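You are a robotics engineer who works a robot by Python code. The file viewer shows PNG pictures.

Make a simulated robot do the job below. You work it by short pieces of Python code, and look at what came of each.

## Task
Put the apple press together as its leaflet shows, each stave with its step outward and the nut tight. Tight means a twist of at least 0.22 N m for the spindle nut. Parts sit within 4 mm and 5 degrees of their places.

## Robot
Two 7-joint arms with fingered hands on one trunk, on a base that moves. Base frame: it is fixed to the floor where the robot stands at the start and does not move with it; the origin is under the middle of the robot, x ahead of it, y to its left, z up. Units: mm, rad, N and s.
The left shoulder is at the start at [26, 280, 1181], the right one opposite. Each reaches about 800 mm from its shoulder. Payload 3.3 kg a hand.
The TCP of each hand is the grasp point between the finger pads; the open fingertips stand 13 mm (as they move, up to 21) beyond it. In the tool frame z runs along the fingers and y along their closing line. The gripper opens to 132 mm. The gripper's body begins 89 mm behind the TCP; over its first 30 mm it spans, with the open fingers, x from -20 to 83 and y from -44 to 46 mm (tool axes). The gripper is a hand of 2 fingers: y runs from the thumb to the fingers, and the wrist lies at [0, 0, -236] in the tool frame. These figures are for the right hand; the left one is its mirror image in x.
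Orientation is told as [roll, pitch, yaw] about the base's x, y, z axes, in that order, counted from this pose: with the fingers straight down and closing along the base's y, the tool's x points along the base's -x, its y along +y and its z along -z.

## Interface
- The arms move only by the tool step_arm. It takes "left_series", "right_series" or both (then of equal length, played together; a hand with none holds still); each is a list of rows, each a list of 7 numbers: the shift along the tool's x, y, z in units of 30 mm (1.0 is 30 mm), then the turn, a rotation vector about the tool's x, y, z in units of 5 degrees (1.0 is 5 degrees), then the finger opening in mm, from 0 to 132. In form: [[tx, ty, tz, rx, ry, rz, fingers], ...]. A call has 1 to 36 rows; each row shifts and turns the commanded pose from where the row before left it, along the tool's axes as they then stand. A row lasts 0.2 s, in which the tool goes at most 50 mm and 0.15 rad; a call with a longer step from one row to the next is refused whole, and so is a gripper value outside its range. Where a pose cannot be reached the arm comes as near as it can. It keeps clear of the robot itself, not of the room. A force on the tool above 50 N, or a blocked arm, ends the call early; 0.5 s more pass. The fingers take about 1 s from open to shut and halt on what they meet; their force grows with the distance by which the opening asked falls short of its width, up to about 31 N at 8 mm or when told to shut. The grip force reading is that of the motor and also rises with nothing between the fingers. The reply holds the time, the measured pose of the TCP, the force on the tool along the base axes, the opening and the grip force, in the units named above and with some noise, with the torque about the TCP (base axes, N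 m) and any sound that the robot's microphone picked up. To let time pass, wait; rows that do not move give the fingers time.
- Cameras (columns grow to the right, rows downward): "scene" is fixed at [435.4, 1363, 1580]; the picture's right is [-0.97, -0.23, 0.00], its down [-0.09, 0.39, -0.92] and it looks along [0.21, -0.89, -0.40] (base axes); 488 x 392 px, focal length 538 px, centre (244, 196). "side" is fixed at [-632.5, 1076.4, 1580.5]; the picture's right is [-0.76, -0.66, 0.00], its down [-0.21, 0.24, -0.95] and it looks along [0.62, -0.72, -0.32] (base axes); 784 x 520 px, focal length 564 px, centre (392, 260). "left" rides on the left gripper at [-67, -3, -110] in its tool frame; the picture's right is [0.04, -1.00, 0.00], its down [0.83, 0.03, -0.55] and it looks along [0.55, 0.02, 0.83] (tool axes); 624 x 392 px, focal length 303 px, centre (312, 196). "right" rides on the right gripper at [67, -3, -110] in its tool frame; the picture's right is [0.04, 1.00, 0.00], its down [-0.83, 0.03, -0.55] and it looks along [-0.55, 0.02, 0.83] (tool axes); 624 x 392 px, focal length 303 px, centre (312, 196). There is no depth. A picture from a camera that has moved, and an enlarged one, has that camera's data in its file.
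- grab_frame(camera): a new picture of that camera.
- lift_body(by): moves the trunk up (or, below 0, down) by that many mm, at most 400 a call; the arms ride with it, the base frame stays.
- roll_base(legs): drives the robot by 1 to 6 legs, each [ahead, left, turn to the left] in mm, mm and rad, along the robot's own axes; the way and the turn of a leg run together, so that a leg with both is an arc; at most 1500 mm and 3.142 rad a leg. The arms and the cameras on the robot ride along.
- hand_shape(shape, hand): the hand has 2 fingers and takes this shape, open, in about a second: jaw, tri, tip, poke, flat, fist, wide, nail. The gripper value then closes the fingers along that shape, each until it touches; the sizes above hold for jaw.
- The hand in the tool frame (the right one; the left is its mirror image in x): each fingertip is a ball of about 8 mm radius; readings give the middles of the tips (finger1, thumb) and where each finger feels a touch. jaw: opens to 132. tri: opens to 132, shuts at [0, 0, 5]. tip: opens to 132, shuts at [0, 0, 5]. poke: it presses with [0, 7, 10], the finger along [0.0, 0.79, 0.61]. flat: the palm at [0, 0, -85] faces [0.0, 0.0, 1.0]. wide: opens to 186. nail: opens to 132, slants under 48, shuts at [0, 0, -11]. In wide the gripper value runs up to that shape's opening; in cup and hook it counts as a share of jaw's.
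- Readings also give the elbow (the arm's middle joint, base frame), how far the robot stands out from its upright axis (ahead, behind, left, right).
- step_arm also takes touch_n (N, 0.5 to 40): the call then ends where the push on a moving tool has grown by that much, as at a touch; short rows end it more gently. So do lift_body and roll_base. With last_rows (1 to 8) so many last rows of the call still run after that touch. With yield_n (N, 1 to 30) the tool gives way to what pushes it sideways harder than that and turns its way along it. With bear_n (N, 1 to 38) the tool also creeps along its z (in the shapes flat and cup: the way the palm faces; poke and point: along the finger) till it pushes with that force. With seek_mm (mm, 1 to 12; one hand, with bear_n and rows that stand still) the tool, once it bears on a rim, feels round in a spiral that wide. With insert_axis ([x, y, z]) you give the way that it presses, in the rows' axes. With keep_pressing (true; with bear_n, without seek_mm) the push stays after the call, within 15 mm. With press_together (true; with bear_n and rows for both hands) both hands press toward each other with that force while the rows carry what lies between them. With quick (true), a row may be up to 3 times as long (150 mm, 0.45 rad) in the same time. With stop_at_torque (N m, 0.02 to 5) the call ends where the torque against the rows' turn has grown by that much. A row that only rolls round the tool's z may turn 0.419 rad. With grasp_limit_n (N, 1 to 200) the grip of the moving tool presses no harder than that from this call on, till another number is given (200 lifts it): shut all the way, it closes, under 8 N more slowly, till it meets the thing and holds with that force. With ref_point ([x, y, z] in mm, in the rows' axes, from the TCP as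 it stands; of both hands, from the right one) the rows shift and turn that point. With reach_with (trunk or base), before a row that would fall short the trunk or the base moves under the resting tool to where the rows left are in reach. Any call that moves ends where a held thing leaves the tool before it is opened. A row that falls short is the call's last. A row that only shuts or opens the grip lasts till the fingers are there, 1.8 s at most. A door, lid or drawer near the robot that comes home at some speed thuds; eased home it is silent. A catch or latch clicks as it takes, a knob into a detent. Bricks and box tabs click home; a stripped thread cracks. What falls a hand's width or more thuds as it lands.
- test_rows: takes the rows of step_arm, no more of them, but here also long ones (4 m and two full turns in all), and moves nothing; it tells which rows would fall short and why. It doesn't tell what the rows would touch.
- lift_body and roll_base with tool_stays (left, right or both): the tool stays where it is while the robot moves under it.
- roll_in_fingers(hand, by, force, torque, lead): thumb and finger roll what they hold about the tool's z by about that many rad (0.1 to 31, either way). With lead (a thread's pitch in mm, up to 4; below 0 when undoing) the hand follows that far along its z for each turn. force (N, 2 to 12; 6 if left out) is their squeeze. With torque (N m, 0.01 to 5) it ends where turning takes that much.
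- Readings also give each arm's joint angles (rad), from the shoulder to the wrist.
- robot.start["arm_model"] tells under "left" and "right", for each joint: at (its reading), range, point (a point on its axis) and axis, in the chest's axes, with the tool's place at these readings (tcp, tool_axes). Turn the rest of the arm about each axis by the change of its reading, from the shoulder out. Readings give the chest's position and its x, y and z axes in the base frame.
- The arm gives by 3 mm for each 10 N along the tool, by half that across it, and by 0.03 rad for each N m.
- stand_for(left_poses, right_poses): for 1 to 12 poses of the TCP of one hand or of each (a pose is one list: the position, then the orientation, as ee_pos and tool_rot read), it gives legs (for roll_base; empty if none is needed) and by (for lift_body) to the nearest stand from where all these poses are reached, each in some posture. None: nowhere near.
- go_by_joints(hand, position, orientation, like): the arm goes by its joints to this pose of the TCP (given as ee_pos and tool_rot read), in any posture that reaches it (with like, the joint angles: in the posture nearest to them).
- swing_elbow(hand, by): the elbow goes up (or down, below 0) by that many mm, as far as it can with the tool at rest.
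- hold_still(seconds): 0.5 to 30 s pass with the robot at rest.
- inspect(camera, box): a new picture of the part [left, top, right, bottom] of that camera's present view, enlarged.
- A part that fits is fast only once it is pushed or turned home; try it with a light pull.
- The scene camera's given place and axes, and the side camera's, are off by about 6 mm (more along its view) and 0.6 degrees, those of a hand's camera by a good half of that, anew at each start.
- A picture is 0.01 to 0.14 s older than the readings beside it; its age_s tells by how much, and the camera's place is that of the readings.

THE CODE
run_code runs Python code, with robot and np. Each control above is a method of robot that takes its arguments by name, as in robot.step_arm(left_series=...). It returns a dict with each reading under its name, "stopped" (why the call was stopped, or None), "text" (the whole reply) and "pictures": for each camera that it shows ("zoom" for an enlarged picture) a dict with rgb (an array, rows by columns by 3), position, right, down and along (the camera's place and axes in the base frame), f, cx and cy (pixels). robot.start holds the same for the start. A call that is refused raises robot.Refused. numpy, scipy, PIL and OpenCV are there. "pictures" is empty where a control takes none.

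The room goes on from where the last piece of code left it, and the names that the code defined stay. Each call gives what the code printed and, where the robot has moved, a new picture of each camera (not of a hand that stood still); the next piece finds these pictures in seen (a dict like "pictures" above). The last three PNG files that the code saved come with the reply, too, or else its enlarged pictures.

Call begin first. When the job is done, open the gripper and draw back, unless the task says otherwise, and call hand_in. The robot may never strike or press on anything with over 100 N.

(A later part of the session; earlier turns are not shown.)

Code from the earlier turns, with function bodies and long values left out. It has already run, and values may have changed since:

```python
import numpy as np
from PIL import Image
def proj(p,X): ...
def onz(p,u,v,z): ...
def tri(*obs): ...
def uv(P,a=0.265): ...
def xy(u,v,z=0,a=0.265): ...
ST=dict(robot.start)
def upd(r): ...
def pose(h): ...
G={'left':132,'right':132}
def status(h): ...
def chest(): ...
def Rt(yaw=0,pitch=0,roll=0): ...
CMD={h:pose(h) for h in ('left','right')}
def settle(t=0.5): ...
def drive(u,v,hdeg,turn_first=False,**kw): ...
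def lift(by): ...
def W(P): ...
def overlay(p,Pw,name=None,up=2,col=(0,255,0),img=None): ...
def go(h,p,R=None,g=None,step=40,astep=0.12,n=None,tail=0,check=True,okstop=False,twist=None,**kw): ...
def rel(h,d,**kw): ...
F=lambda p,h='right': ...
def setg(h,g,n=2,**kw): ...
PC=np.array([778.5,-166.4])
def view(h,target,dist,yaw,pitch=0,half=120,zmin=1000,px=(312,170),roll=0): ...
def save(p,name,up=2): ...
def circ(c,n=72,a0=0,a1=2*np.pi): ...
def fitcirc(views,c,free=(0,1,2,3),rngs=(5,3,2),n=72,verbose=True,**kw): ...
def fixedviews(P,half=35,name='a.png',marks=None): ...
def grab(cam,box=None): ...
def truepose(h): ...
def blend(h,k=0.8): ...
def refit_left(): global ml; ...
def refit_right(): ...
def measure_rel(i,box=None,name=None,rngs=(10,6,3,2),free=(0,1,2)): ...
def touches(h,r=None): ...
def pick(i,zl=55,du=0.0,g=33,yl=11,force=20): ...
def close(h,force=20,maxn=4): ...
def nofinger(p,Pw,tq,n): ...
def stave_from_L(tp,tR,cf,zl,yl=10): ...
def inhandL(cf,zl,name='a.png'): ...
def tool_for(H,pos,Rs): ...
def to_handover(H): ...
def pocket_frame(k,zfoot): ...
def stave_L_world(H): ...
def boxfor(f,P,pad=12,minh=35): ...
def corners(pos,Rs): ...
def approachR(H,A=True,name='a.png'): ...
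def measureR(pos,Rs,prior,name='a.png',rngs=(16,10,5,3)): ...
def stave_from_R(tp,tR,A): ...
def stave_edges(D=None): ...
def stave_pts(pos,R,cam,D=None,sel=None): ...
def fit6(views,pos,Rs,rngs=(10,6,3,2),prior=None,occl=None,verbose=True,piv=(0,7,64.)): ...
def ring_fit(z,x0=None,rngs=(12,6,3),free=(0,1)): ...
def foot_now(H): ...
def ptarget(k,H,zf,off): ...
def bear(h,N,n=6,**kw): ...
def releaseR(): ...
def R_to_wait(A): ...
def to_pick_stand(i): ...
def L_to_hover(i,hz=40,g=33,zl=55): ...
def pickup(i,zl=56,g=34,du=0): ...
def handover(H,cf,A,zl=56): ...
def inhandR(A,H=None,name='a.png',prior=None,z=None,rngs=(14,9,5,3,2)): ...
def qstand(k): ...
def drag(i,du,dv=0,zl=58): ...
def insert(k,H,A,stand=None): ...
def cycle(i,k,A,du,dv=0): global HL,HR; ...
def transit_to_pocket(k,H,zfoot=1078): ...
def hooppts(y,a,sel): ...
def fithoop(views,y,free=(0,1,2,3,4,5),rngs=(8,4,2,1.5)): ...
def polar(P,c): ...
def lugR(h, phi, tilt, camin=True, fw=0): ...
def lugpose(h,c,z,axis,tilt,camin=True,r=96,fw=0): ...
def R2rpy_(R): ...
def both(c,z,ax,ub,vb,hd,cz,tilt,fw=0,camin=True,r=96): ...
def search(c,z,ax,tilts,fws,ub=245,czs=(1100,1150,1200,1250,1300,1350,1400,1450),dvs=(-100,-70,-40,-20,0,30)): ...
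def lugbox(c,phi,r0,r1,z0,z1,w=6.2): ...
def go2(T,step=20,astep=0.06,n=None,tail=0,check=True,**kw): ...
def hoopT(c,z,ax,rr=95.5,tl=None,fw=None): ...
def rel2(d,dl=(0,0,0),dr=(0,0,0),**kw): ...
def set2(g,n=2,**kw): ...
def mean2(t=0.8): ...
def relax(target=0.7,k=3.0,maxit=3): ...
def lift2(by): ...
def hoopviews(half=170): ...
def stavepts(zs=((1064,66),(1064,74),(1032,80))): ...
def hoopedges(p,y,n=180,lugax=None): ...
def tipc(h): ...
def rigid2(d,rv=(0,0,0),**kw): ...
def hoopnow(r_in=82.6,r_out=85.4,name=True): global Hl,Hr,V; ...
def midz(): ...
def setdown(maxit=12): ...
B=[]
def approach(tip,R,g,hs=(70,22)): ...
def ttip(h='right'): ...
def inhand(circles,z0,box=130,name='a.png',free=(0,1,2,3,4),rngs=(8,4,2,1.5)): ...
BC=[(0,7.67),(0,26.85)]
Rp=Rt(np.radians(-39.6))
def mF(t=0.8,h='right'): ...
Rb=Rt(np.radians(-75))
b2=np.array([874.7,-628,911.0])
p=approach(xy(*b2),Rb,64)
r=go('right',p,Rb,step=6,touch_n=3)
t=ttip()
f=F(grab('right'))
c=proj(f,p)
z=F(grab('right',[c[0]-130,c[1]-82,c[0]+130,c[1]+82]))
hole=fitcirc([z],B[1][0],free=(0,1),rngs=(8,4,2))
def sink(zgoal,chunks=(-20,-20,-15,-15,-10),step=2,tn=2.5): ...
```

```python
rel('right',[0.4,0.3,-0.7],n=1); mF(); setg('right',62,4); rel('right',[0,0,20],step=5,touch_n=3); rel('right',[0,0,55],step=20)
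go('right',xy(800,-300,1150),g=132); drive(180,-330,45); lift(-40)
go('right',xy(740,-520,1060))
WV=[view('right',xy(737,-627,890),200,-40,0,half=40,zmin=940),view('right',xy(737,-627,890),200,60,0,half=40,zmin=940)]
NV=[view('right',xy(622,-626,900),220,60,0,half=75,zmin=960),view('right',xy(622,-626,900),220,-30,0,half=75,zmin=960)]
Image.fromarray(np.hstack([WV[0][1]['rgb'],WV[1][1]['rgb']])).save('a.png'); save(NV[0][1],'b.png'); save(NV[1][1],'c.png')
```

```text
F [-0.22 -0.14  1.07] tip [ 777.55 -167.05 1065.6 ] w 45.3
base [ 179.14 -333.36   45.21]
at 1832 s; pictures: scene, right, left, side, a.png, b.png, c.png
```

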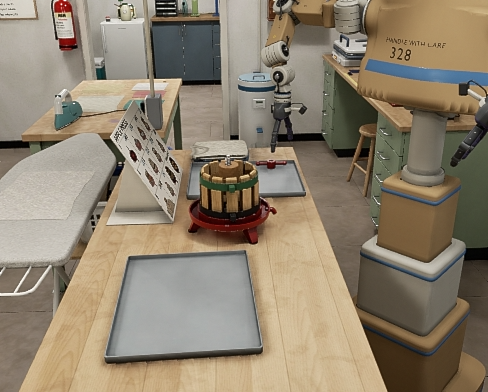

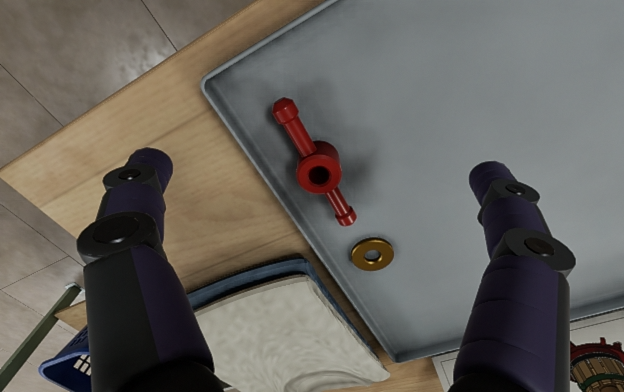

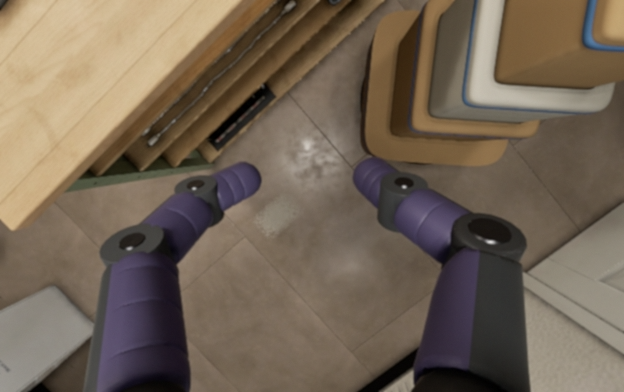

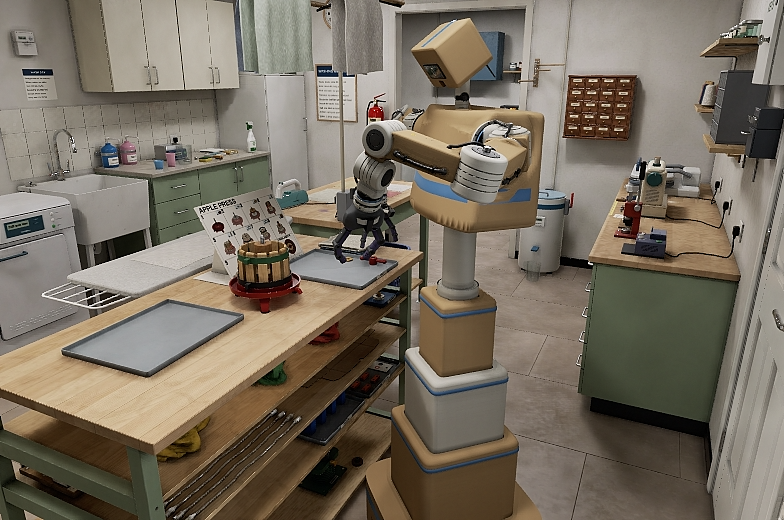

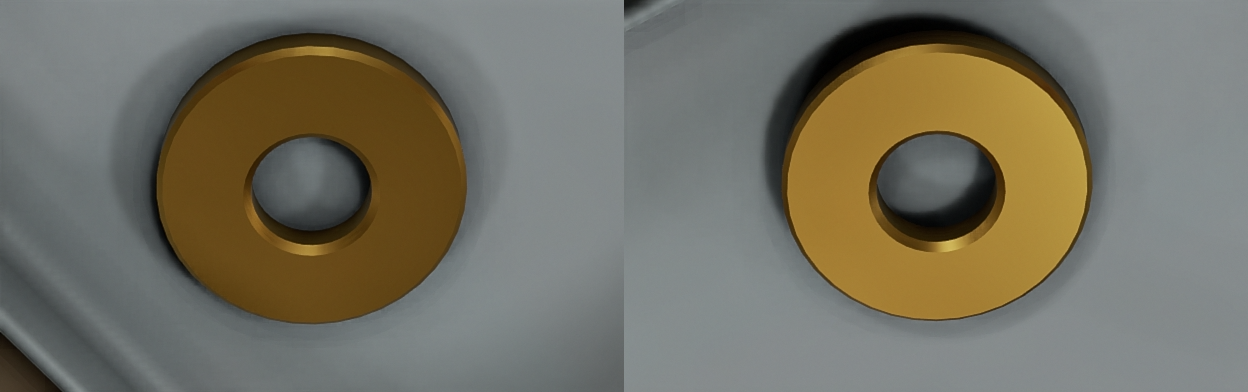

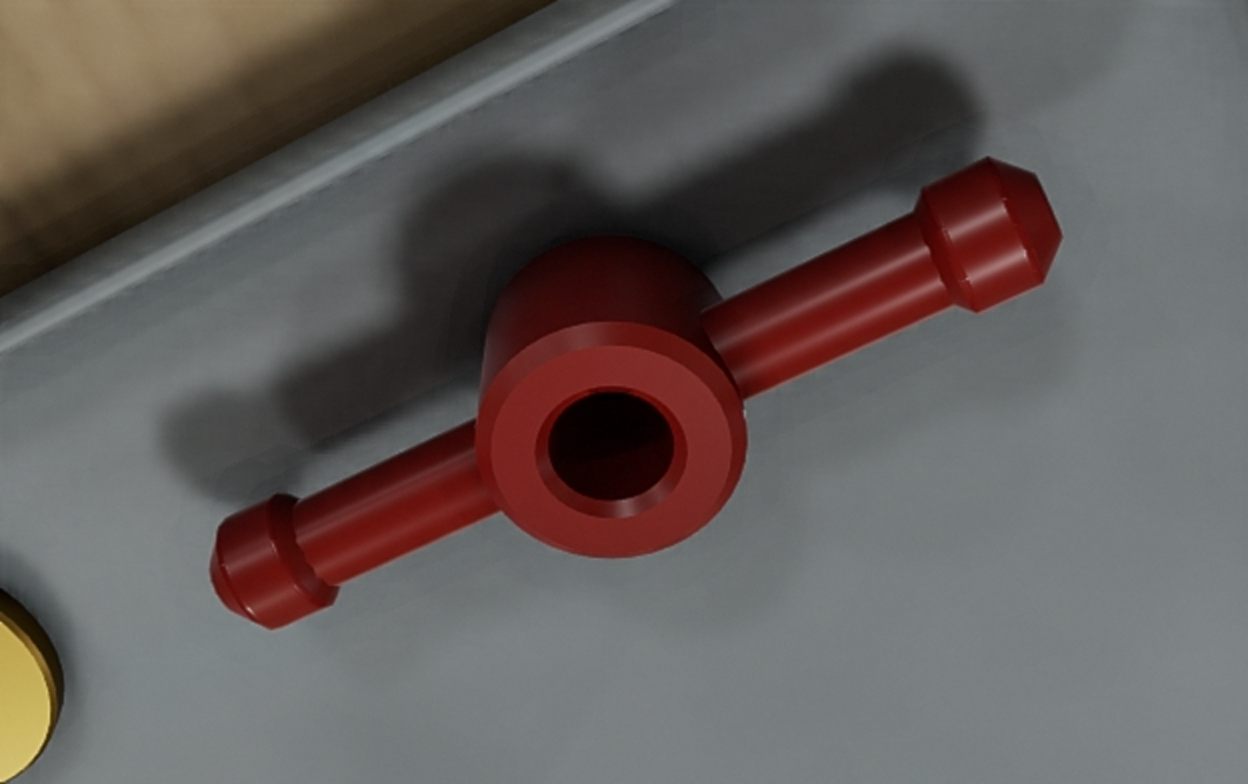

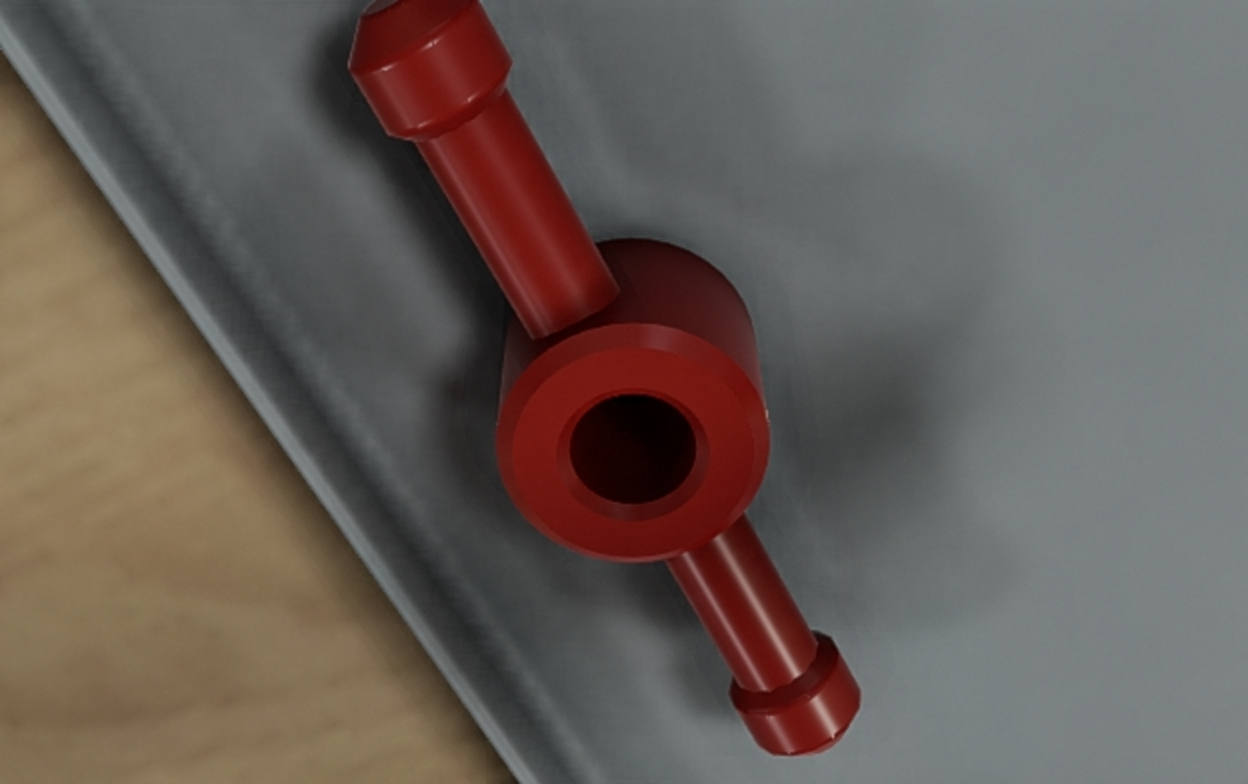

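```python
vs=[WV[0][1],WV[1][1]]
q=uv(tri((vs[0],311,194),(vs[1],937-624,191))[0]); print(q)
wo=fitcirc(vs,[*q,18.7],rngs=(5,3,2)); wi=fitcirc(vs,[*q,8.5],rngs=(4,2))
vs=[NV[0][1],NV[1][1]]
q=uv(tri((vs[0],611/2,452/2),(vs[1],633/2,455/2))[0]); print(q)
no=fitcirc(vs,[q[0],q[1],q[2]-2,15],rngs=(5,3,2)); ni=fitcirc(vs,[q[0],q[1],q[2]-1.5,7],rngs=(3,2))
for z in (903,905,907):
    print(z,[polar(onz(vs[0],a/2,b/2,z),no) for a,b in [(1050,205),(225,585),(935,255),(315,542),(705,313),(745,398)]],[polar(onz(vs[1],a/2,b/2,z),no) for a,b in [(430,62),(797,715),(462,118),(778,672)]])
overlay(vs[0],np.vstack([circ(no)[0],circ(ni)[0],circ([no[0],no[1],886.5,no[3]])[0]]),'a.png')
rel('right',[60,0,40])
r=upd(robot.hand_shape(shape='nail',hand='right')); print(r['right_fingertips'],r['right_width'])
for g in (60,50,46,42,38,34):
    r=setg('right',g,3); print(g,r['right_fingertips'],r['right_width'])
```

```text
[ 736.99 -627.51  888.29]
circle [ 737.05 -627.44  888.67   19.21] 112 0.3
circle [ 736.92 -627.78  889.43    8.72] 108 0.14
[ 623.88 -626.18  912.09]
circle [ 623.5  -626.24  910.44   15.88] 106 0.19
circle [ 623.61 -626.26  910.8     7.3 ] 110 0.2
903 [array([ 55.2, 180.9, 903. ]), array([ 56. , 359.6, 903. ]), array([ 41.6, 181.6, 903. ]), array([ 42.2, 359.2, 903. ]), array([ 16.5, 203.7, 903. ]), array([ 15.6, 158.8, 903. ])] [array([ 48.2, 179.8, 903. ]), array([ 50.1, 359.2, 903. ]), array([ 41.3, 179.8, 903. ]), array([ 42.5, 360. , 903. ])]
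905 [array([ 55.1, 181.9, 905. ]), array([ 54.9, 358.6, 905. ]), array([ 41.7, 182.9, 905. ]), array([ 41.3, 357.8, 905. ]), array([ 17.2, 206. , 905. ]), array([ 15.6, 162.8, 905. ])] [array([ 48.7, 179.2, 905. ]), array([ 48.6, 359.7, 905. ]), array([ 41.9, 179.1, 905. ]), array([ 41.1,   0.6, 905. ])]
907 [array([ 55.1, 182.9, 907. ]), array([ 53.9, 357.5, 907. ]), array([ 41.8, 184.2, 907. ]), array([ 40.4, 356.4, 907. ]), array([ 17.9, 208.2, 907. ]), array([ 15.7, 166.8, 907. ])] [array([ 49.2, 178.7, 907. ]), array([ 47.1,   0.3, 907. ]), array([ 42.4, 178.5, 907. ]), array([ 39.6,   1.3, 907. ])]
[[0.1, 73.7, 4.9], [0.6, -74.4, 5.1]] 131.1
60 [[0.4, 36.9, -3.3], [0.7, -37.2, -2.7]] 60.3
50 [[0.3, 32.6, -10.4], [-0.3, -34.2, -10.0]] 49.7
46 [[-0.2, 29.6, -10.5], [-0.8, -31.1, -12.0]] 42.9
42 [[-0.2, 29.2, -10.8], [0.0, -29.3, -11.4]] 42.2
38 [[-0.2, 26.0, -10.5], [0.1, -27.6, -10.1]] 36.5
34 [[0.5, 24.0, -10.6], [0.2, -24.5, -11.7]] 33.4
at 1841 s; pictures: scene, right, side, a.png
```

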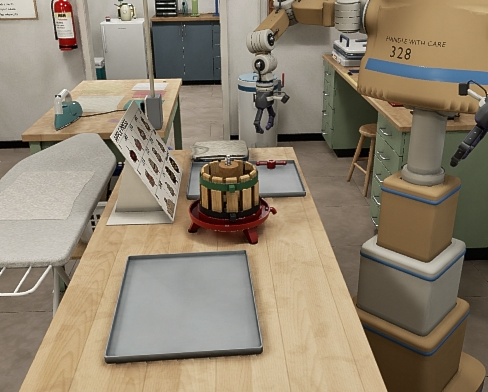

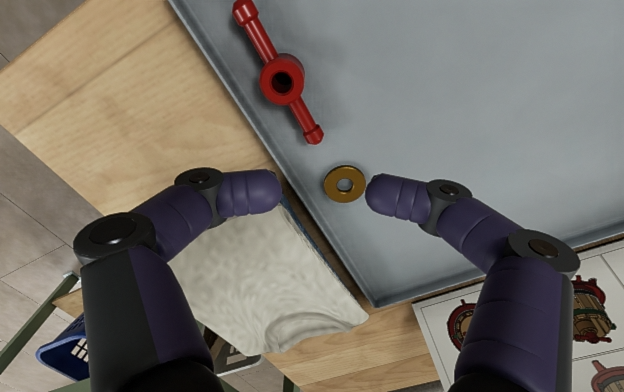

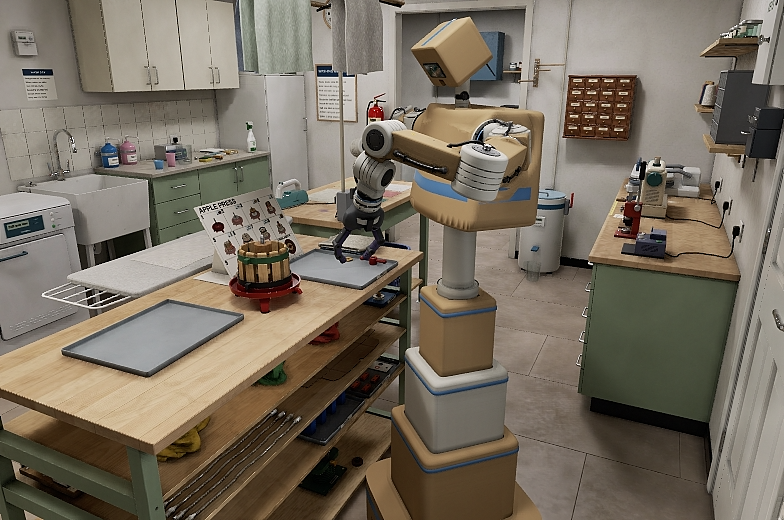

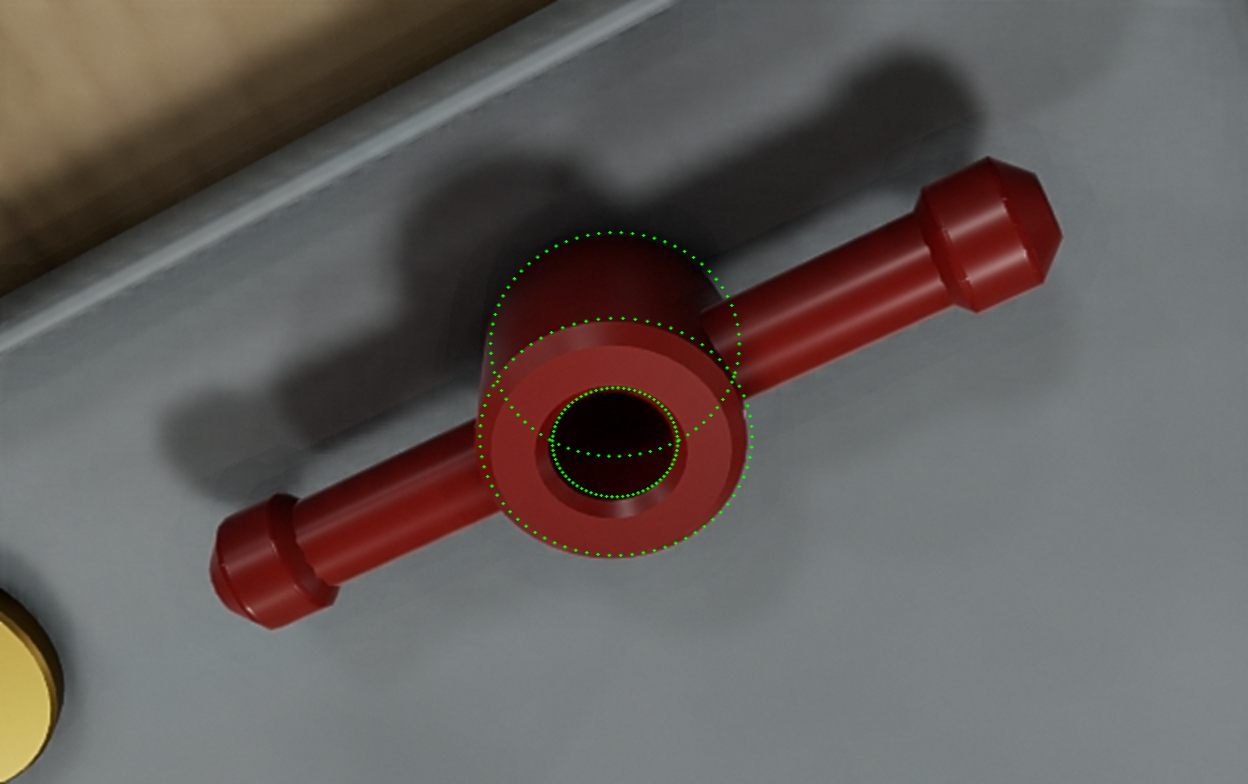

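```python
Rw=Rt(np.radians(62)); wc=np.array([737.0,-627.6])
setg('right',49,3)
go('right',xy(*wc,950),Rw); settle(); print(blend('right'))
go('right',xy(*wc,900),Rw,step=15); settle(); print(blend('right',0.6)); r=settle(); print(r['right_fingertips'],r['right_width'])
f=F(grab('right')); c=proj(f,pose('right')[0]); zz=grab('right',[c[0]-130,c[1]-70,c[0]+130,c[1]+93]); z=F(zz); tp,tR=zz['tool']
w2=fitcirc([z],wi,free=(0,1),rngs=(8,4,2)); overlay(z,np.vstack([circ(w2)[0],circ(np.r_[w2[:2],888.6,20])[0]]),'b.png'); print(uv(tp))
o=fixedviews(xy(*wc,905),half=60,name='a.png')
```

```text
[ 2.81 -0.19  1.05]
[-1.18 -1.47 -0.69]
[[0.3, 32.9, -9.6], [-0.4, -32.6, -11.0]] 49.1
circle [ 737.01 -626.7   889.43    8.72] 72 0.46
[ 736.07 -629.19  899.68]
at 1849 s; pictures: scene, right, side, b.png, a.png
```

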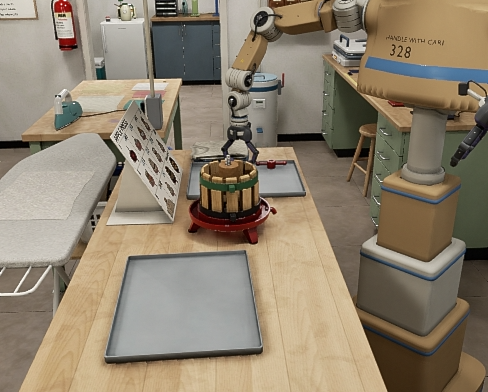

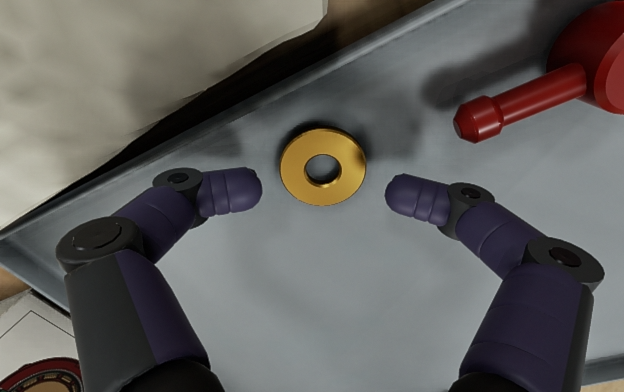

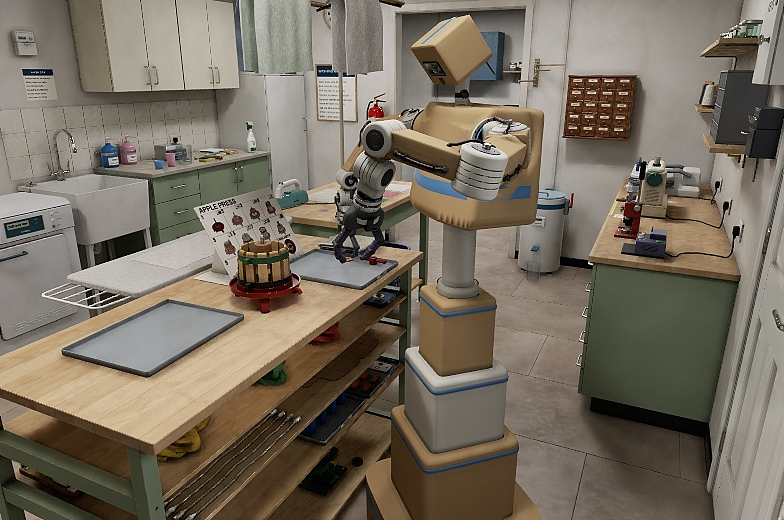

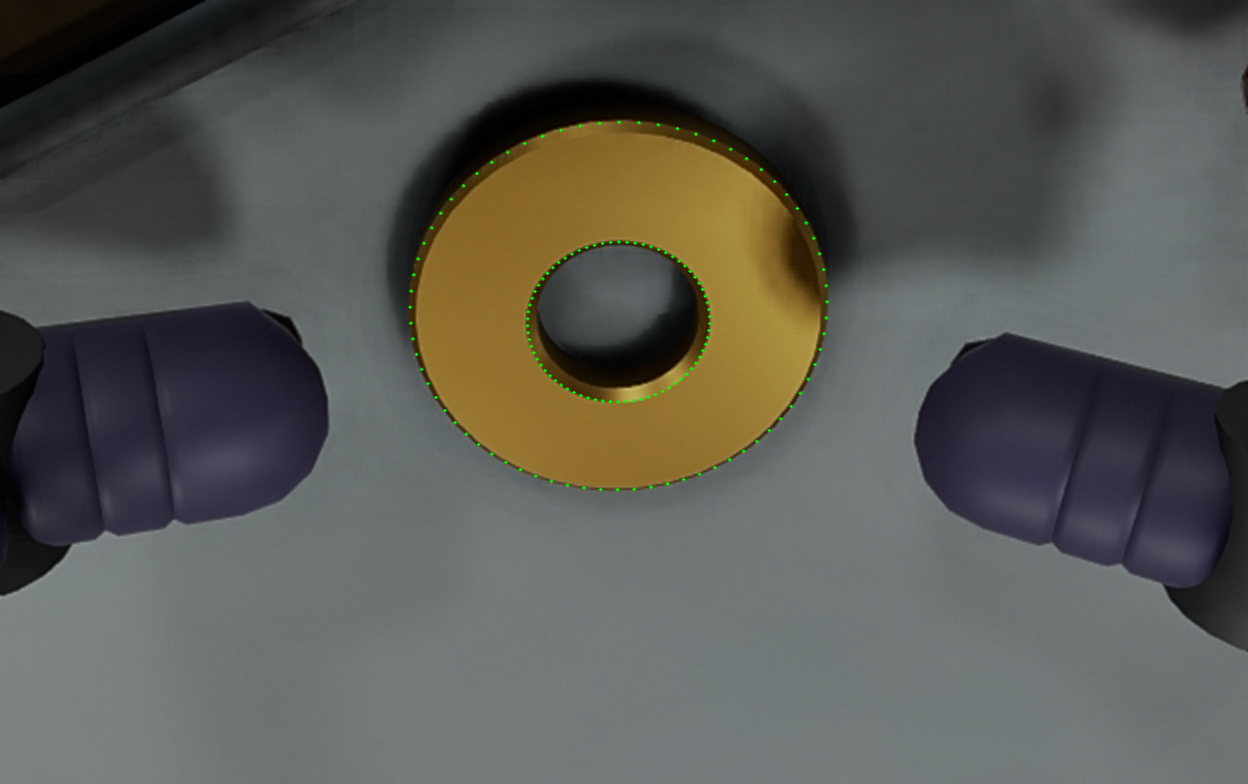

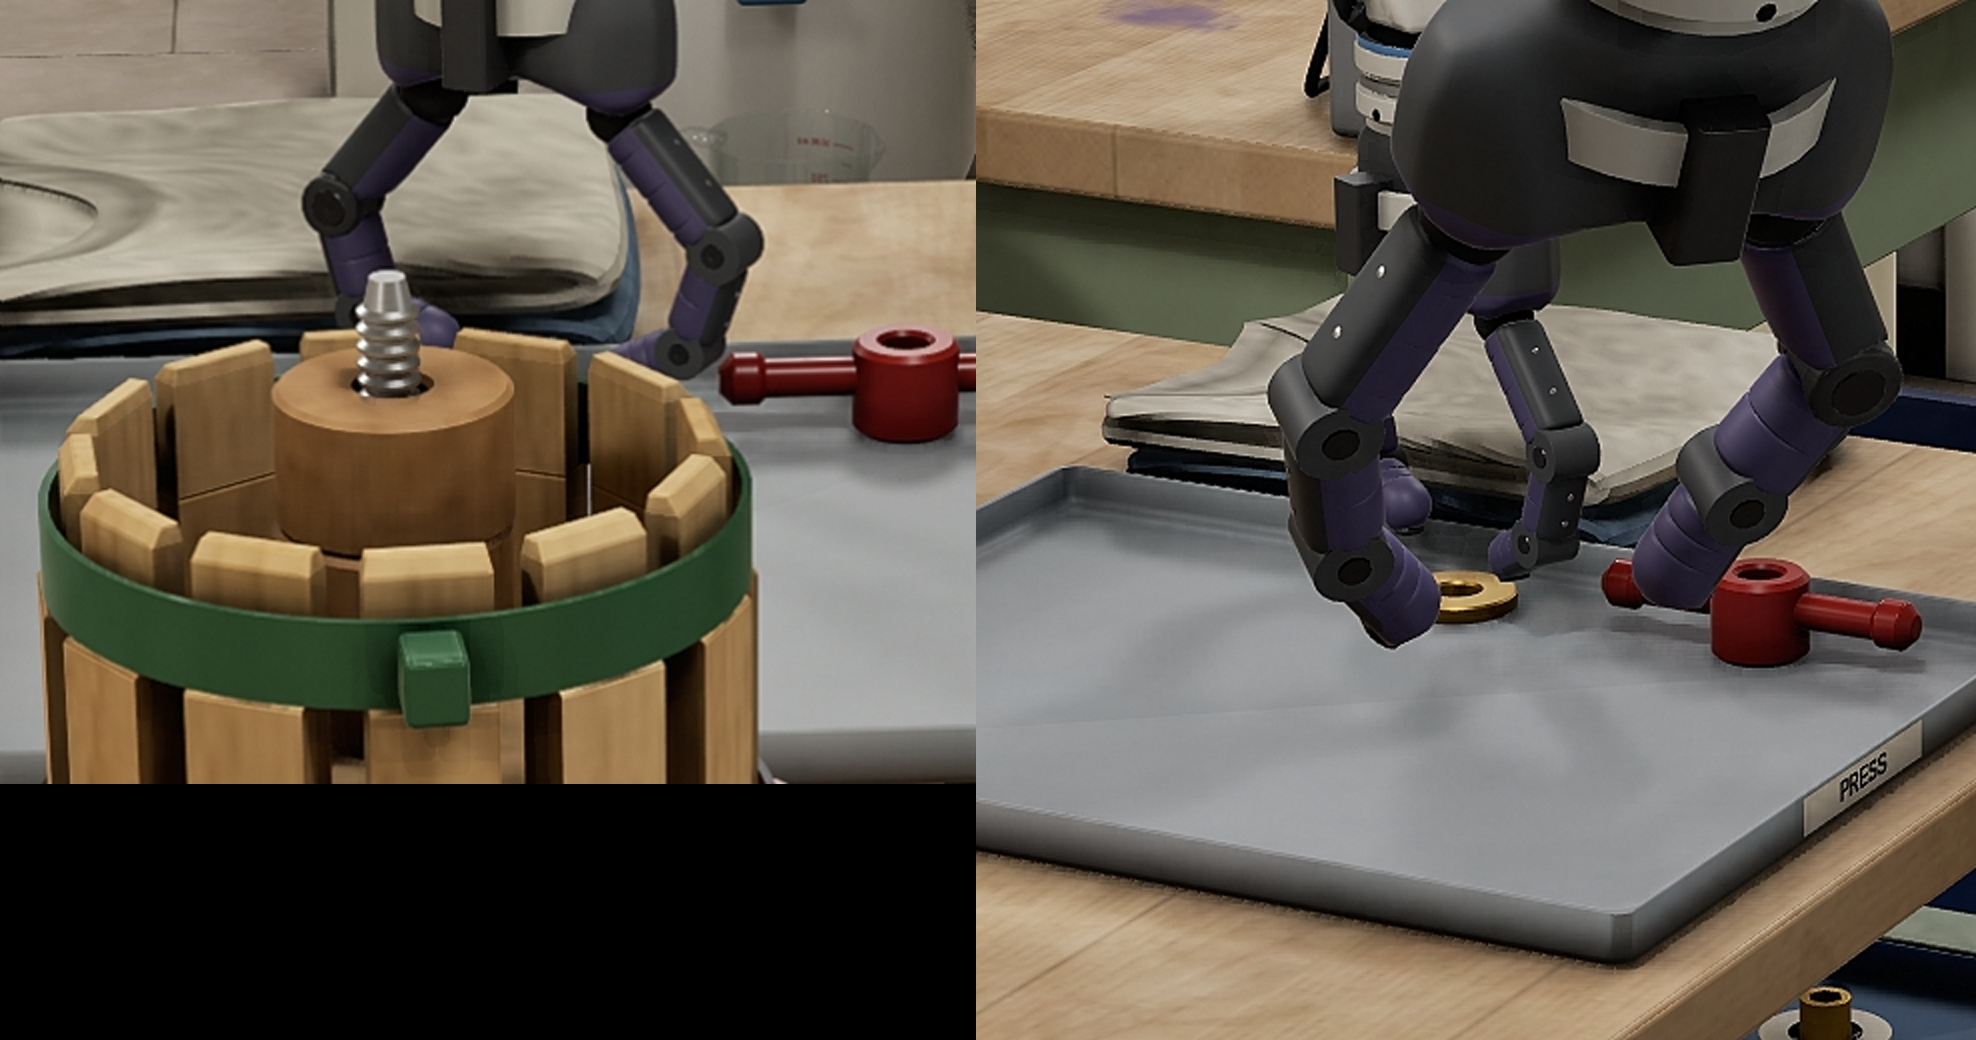

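```python
print([uv(onz(z,a/2,b/2,896)).round(1)[:2] for a,b in [(0,118),(250,0),(0,150),(310,0)]])
Rw=Rt(np.radians(69)); d=np.r_[w2[:2]-uv(tp)[:2],0]
go('right',CMD['right'][0]+W(d*0.8+[0,0,-4]),Rw,g=47,n=3); settle()
f=F(grab('right')); c=proj(f,pose('right')[0]); zz=grab('right',[c[0]-240,c[1]-130,c[0]+240,c[1]+171]); z=F(zz); tp,tR=zz['tool']
w2=fitcirc([z],wi,free=(0,1),rngs=(6,3,2)); print(uv(tp),ST['right_fingertips'])
pts=[tp+tR@np.array([x,y,-14]) for x in (-10.5,10.5) for y in (-63.5,-46.5,46.5,63.5)]
pts2=[np.r_[p[:2],896] for p in pts]
im=overlay(z,np.array(pts)); overlay(z,np.array(pts2),'b.png',col=(255,0,0),img=im); print([uv(p).round(0) for p in pts])
```

```text
[array([ 773.8, -670.3]), array([ 749.7, -669.5]), array([ 775.6, -668. ]), array([ 745.4, -667.4])]
circle [ 737.   -626.03  889.43    8.72] 62 0.25
[ 736.41 -626.82  896.44] [[0.3, 31.3, -10.5], [-0.2, -31.8, -11.9]]
[array([ 799., -640.,  910.]), array([ 784., -634.,  910.]), array([ 697., -600.,  910.]), array([ 681., -594.,  910.]), array([ 792., -659.,  910.]), array([ 776., -653.,  910.]), array([ 689., -620.,  910.]), array([ 673., -614.,  910.])]
at 1850 s; pictures: scene, right, side, b.png
```

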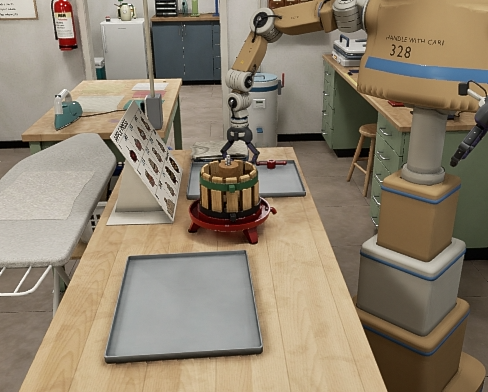

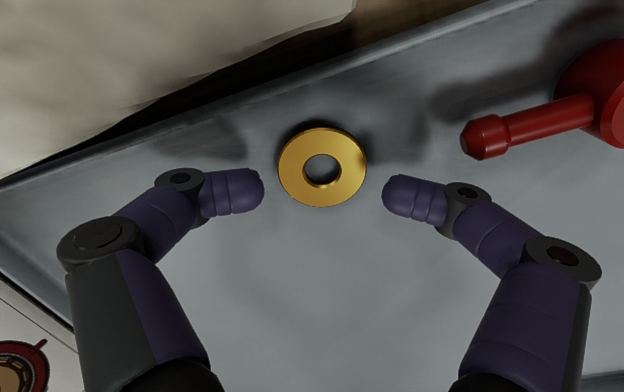

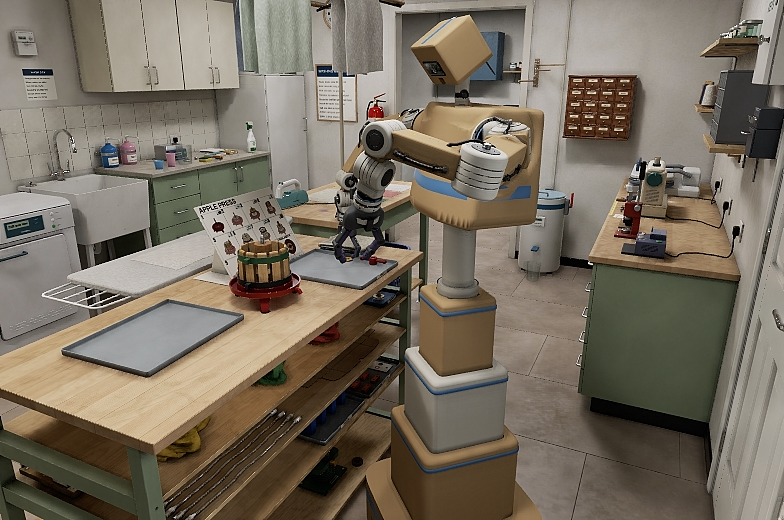

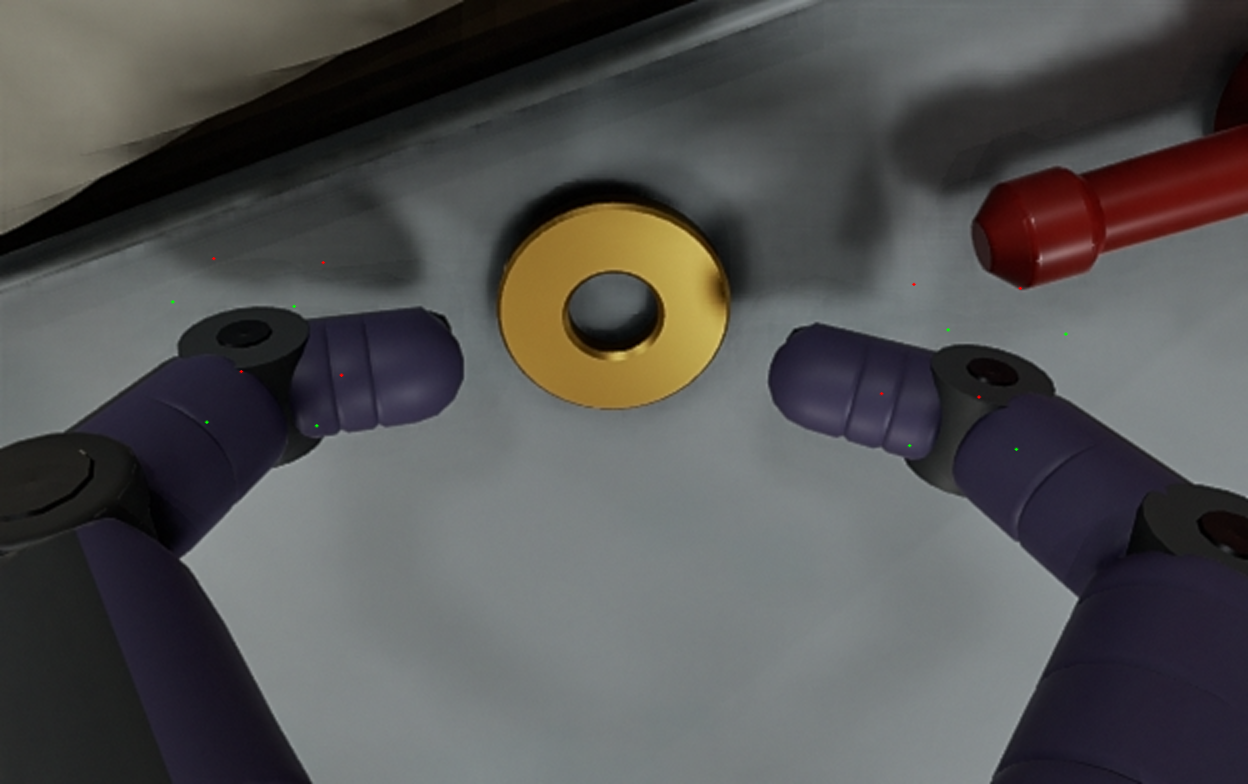

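```python
rel('right',[0.5,0.6,-8.5],step=3,touch_n=3); settle(); print(uv(truepose('right')[0]))
r=bear('right',3,6); print(uv(pose('right')[0]),r['right_contact_force'],touches('right',r))
G['right']=0; r=bear('right',3,6,grasp_limit_n=5); print(uv(pose('right')[0]),r['right_contact_force'],r['right_width'],r['right_gripper_force'],r['right_fingertips'],touches('right',r))
g1=grab('right',[212,110,412,236]); save(g1,'a.png')
r=rel('right',[0,0,16],step=8,check=False); r=settle(1); print(r['right_mean force'],r['right_width'],r['right_gripper_force'],r['right_fingertips'],touches('right',r))
g2=grab('right',[212,110,412,236]); save(g2,'b.png')
```

```text
[ 737.28 -625.34  888.6 ]
[ 736.71 -625.07  883.9 ] [-0.7, -0.5, -0.2] []
[ 736.61 -625.04  883.9 ] [-1.4, -0.2, 3.3] 31.2 4.3 [[0.0, 22.0, -11.1], [0.6, -25.3, -12.4]] ['right_touch: [[2.8, 17.0, -4.5], [-3.4, -19.2, -5.1]]']
[0.09, -0.14, -0.64] 30.1 5.2 [[0.0, 22.0, -11.1], [-0.2, -24.4, -10.4]] ['right_touch: [[1.7, 16.9, -3.9], [-1.7, -20.7, -3.0]]']
at 1857 s; pictures: scene, right, side, a.png, b.png
```

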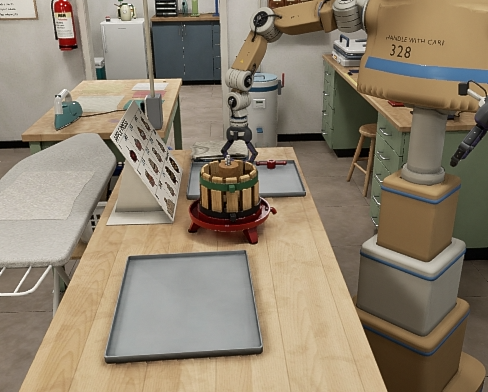

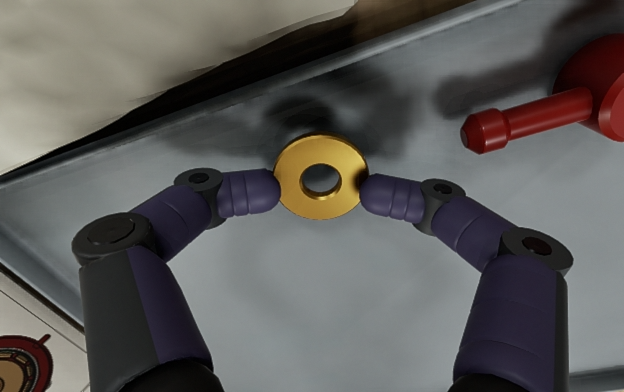

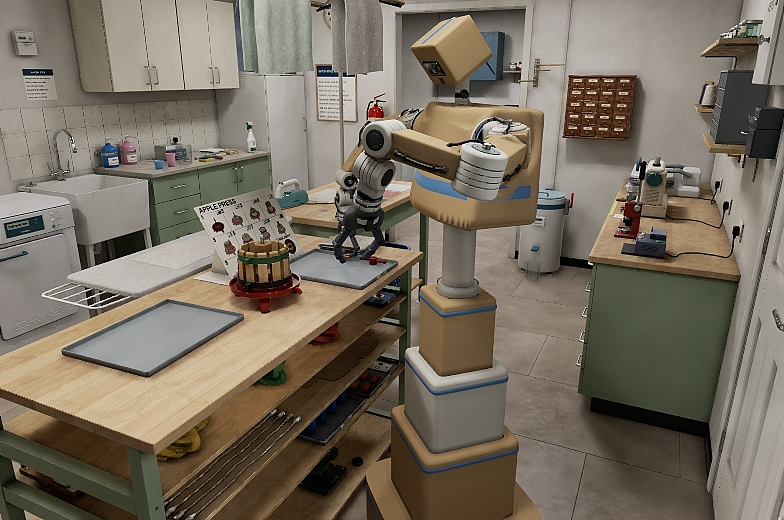

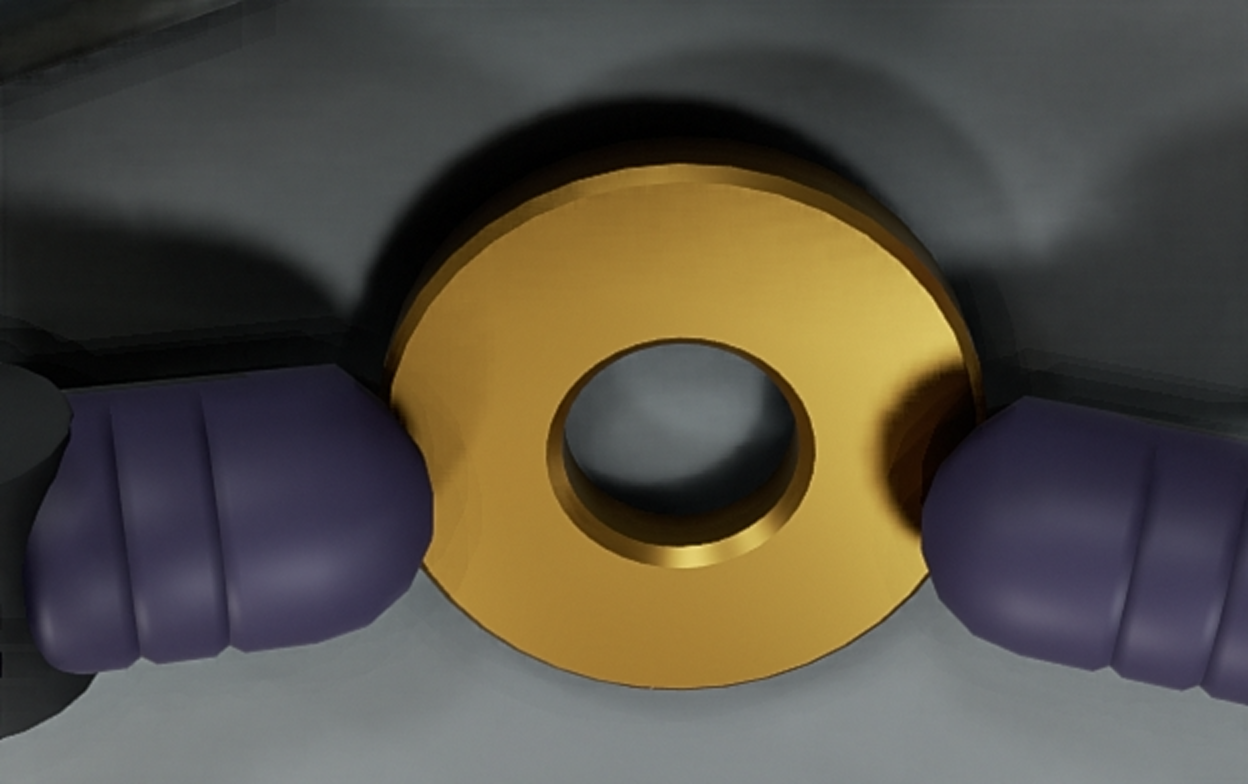

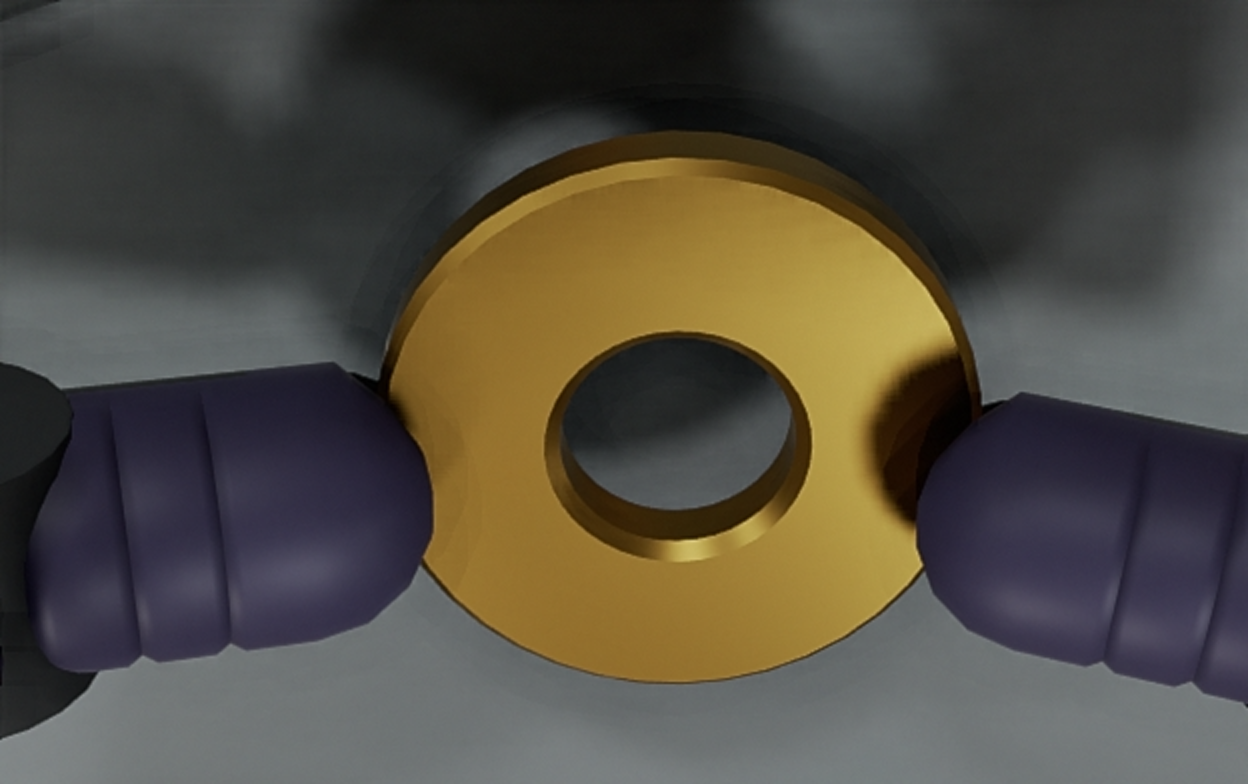

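```python
WC=[(0,8.72),(-0.85,20.0)]
off0,ax0=inhand(WC,10,box=90,name='a.png')
rel('right',[10,50,6],step=10); settle(5); print(ST['right_width'],ST['right_gripper_force'])
off,ax=inhand(WC,10,box=90,name='b.png')
```

```text
rev [ 739.29 -624.86  902.34] [ 0.23 -2.02] 73 0.24
in tool [-0.72 -0.67 -3.13] [ 0.01  0.03 -1.  ]
29.5 5.3
rev [ 747.19 -576.01  907.56] [ 0.44 -3.08] 84 0.4
in tool [-0.36 -0.69 -3.27] [ 0.02  0.05 -1.  ]
at 1864 s; pictures: scene, right, side, a.png, b.png
```

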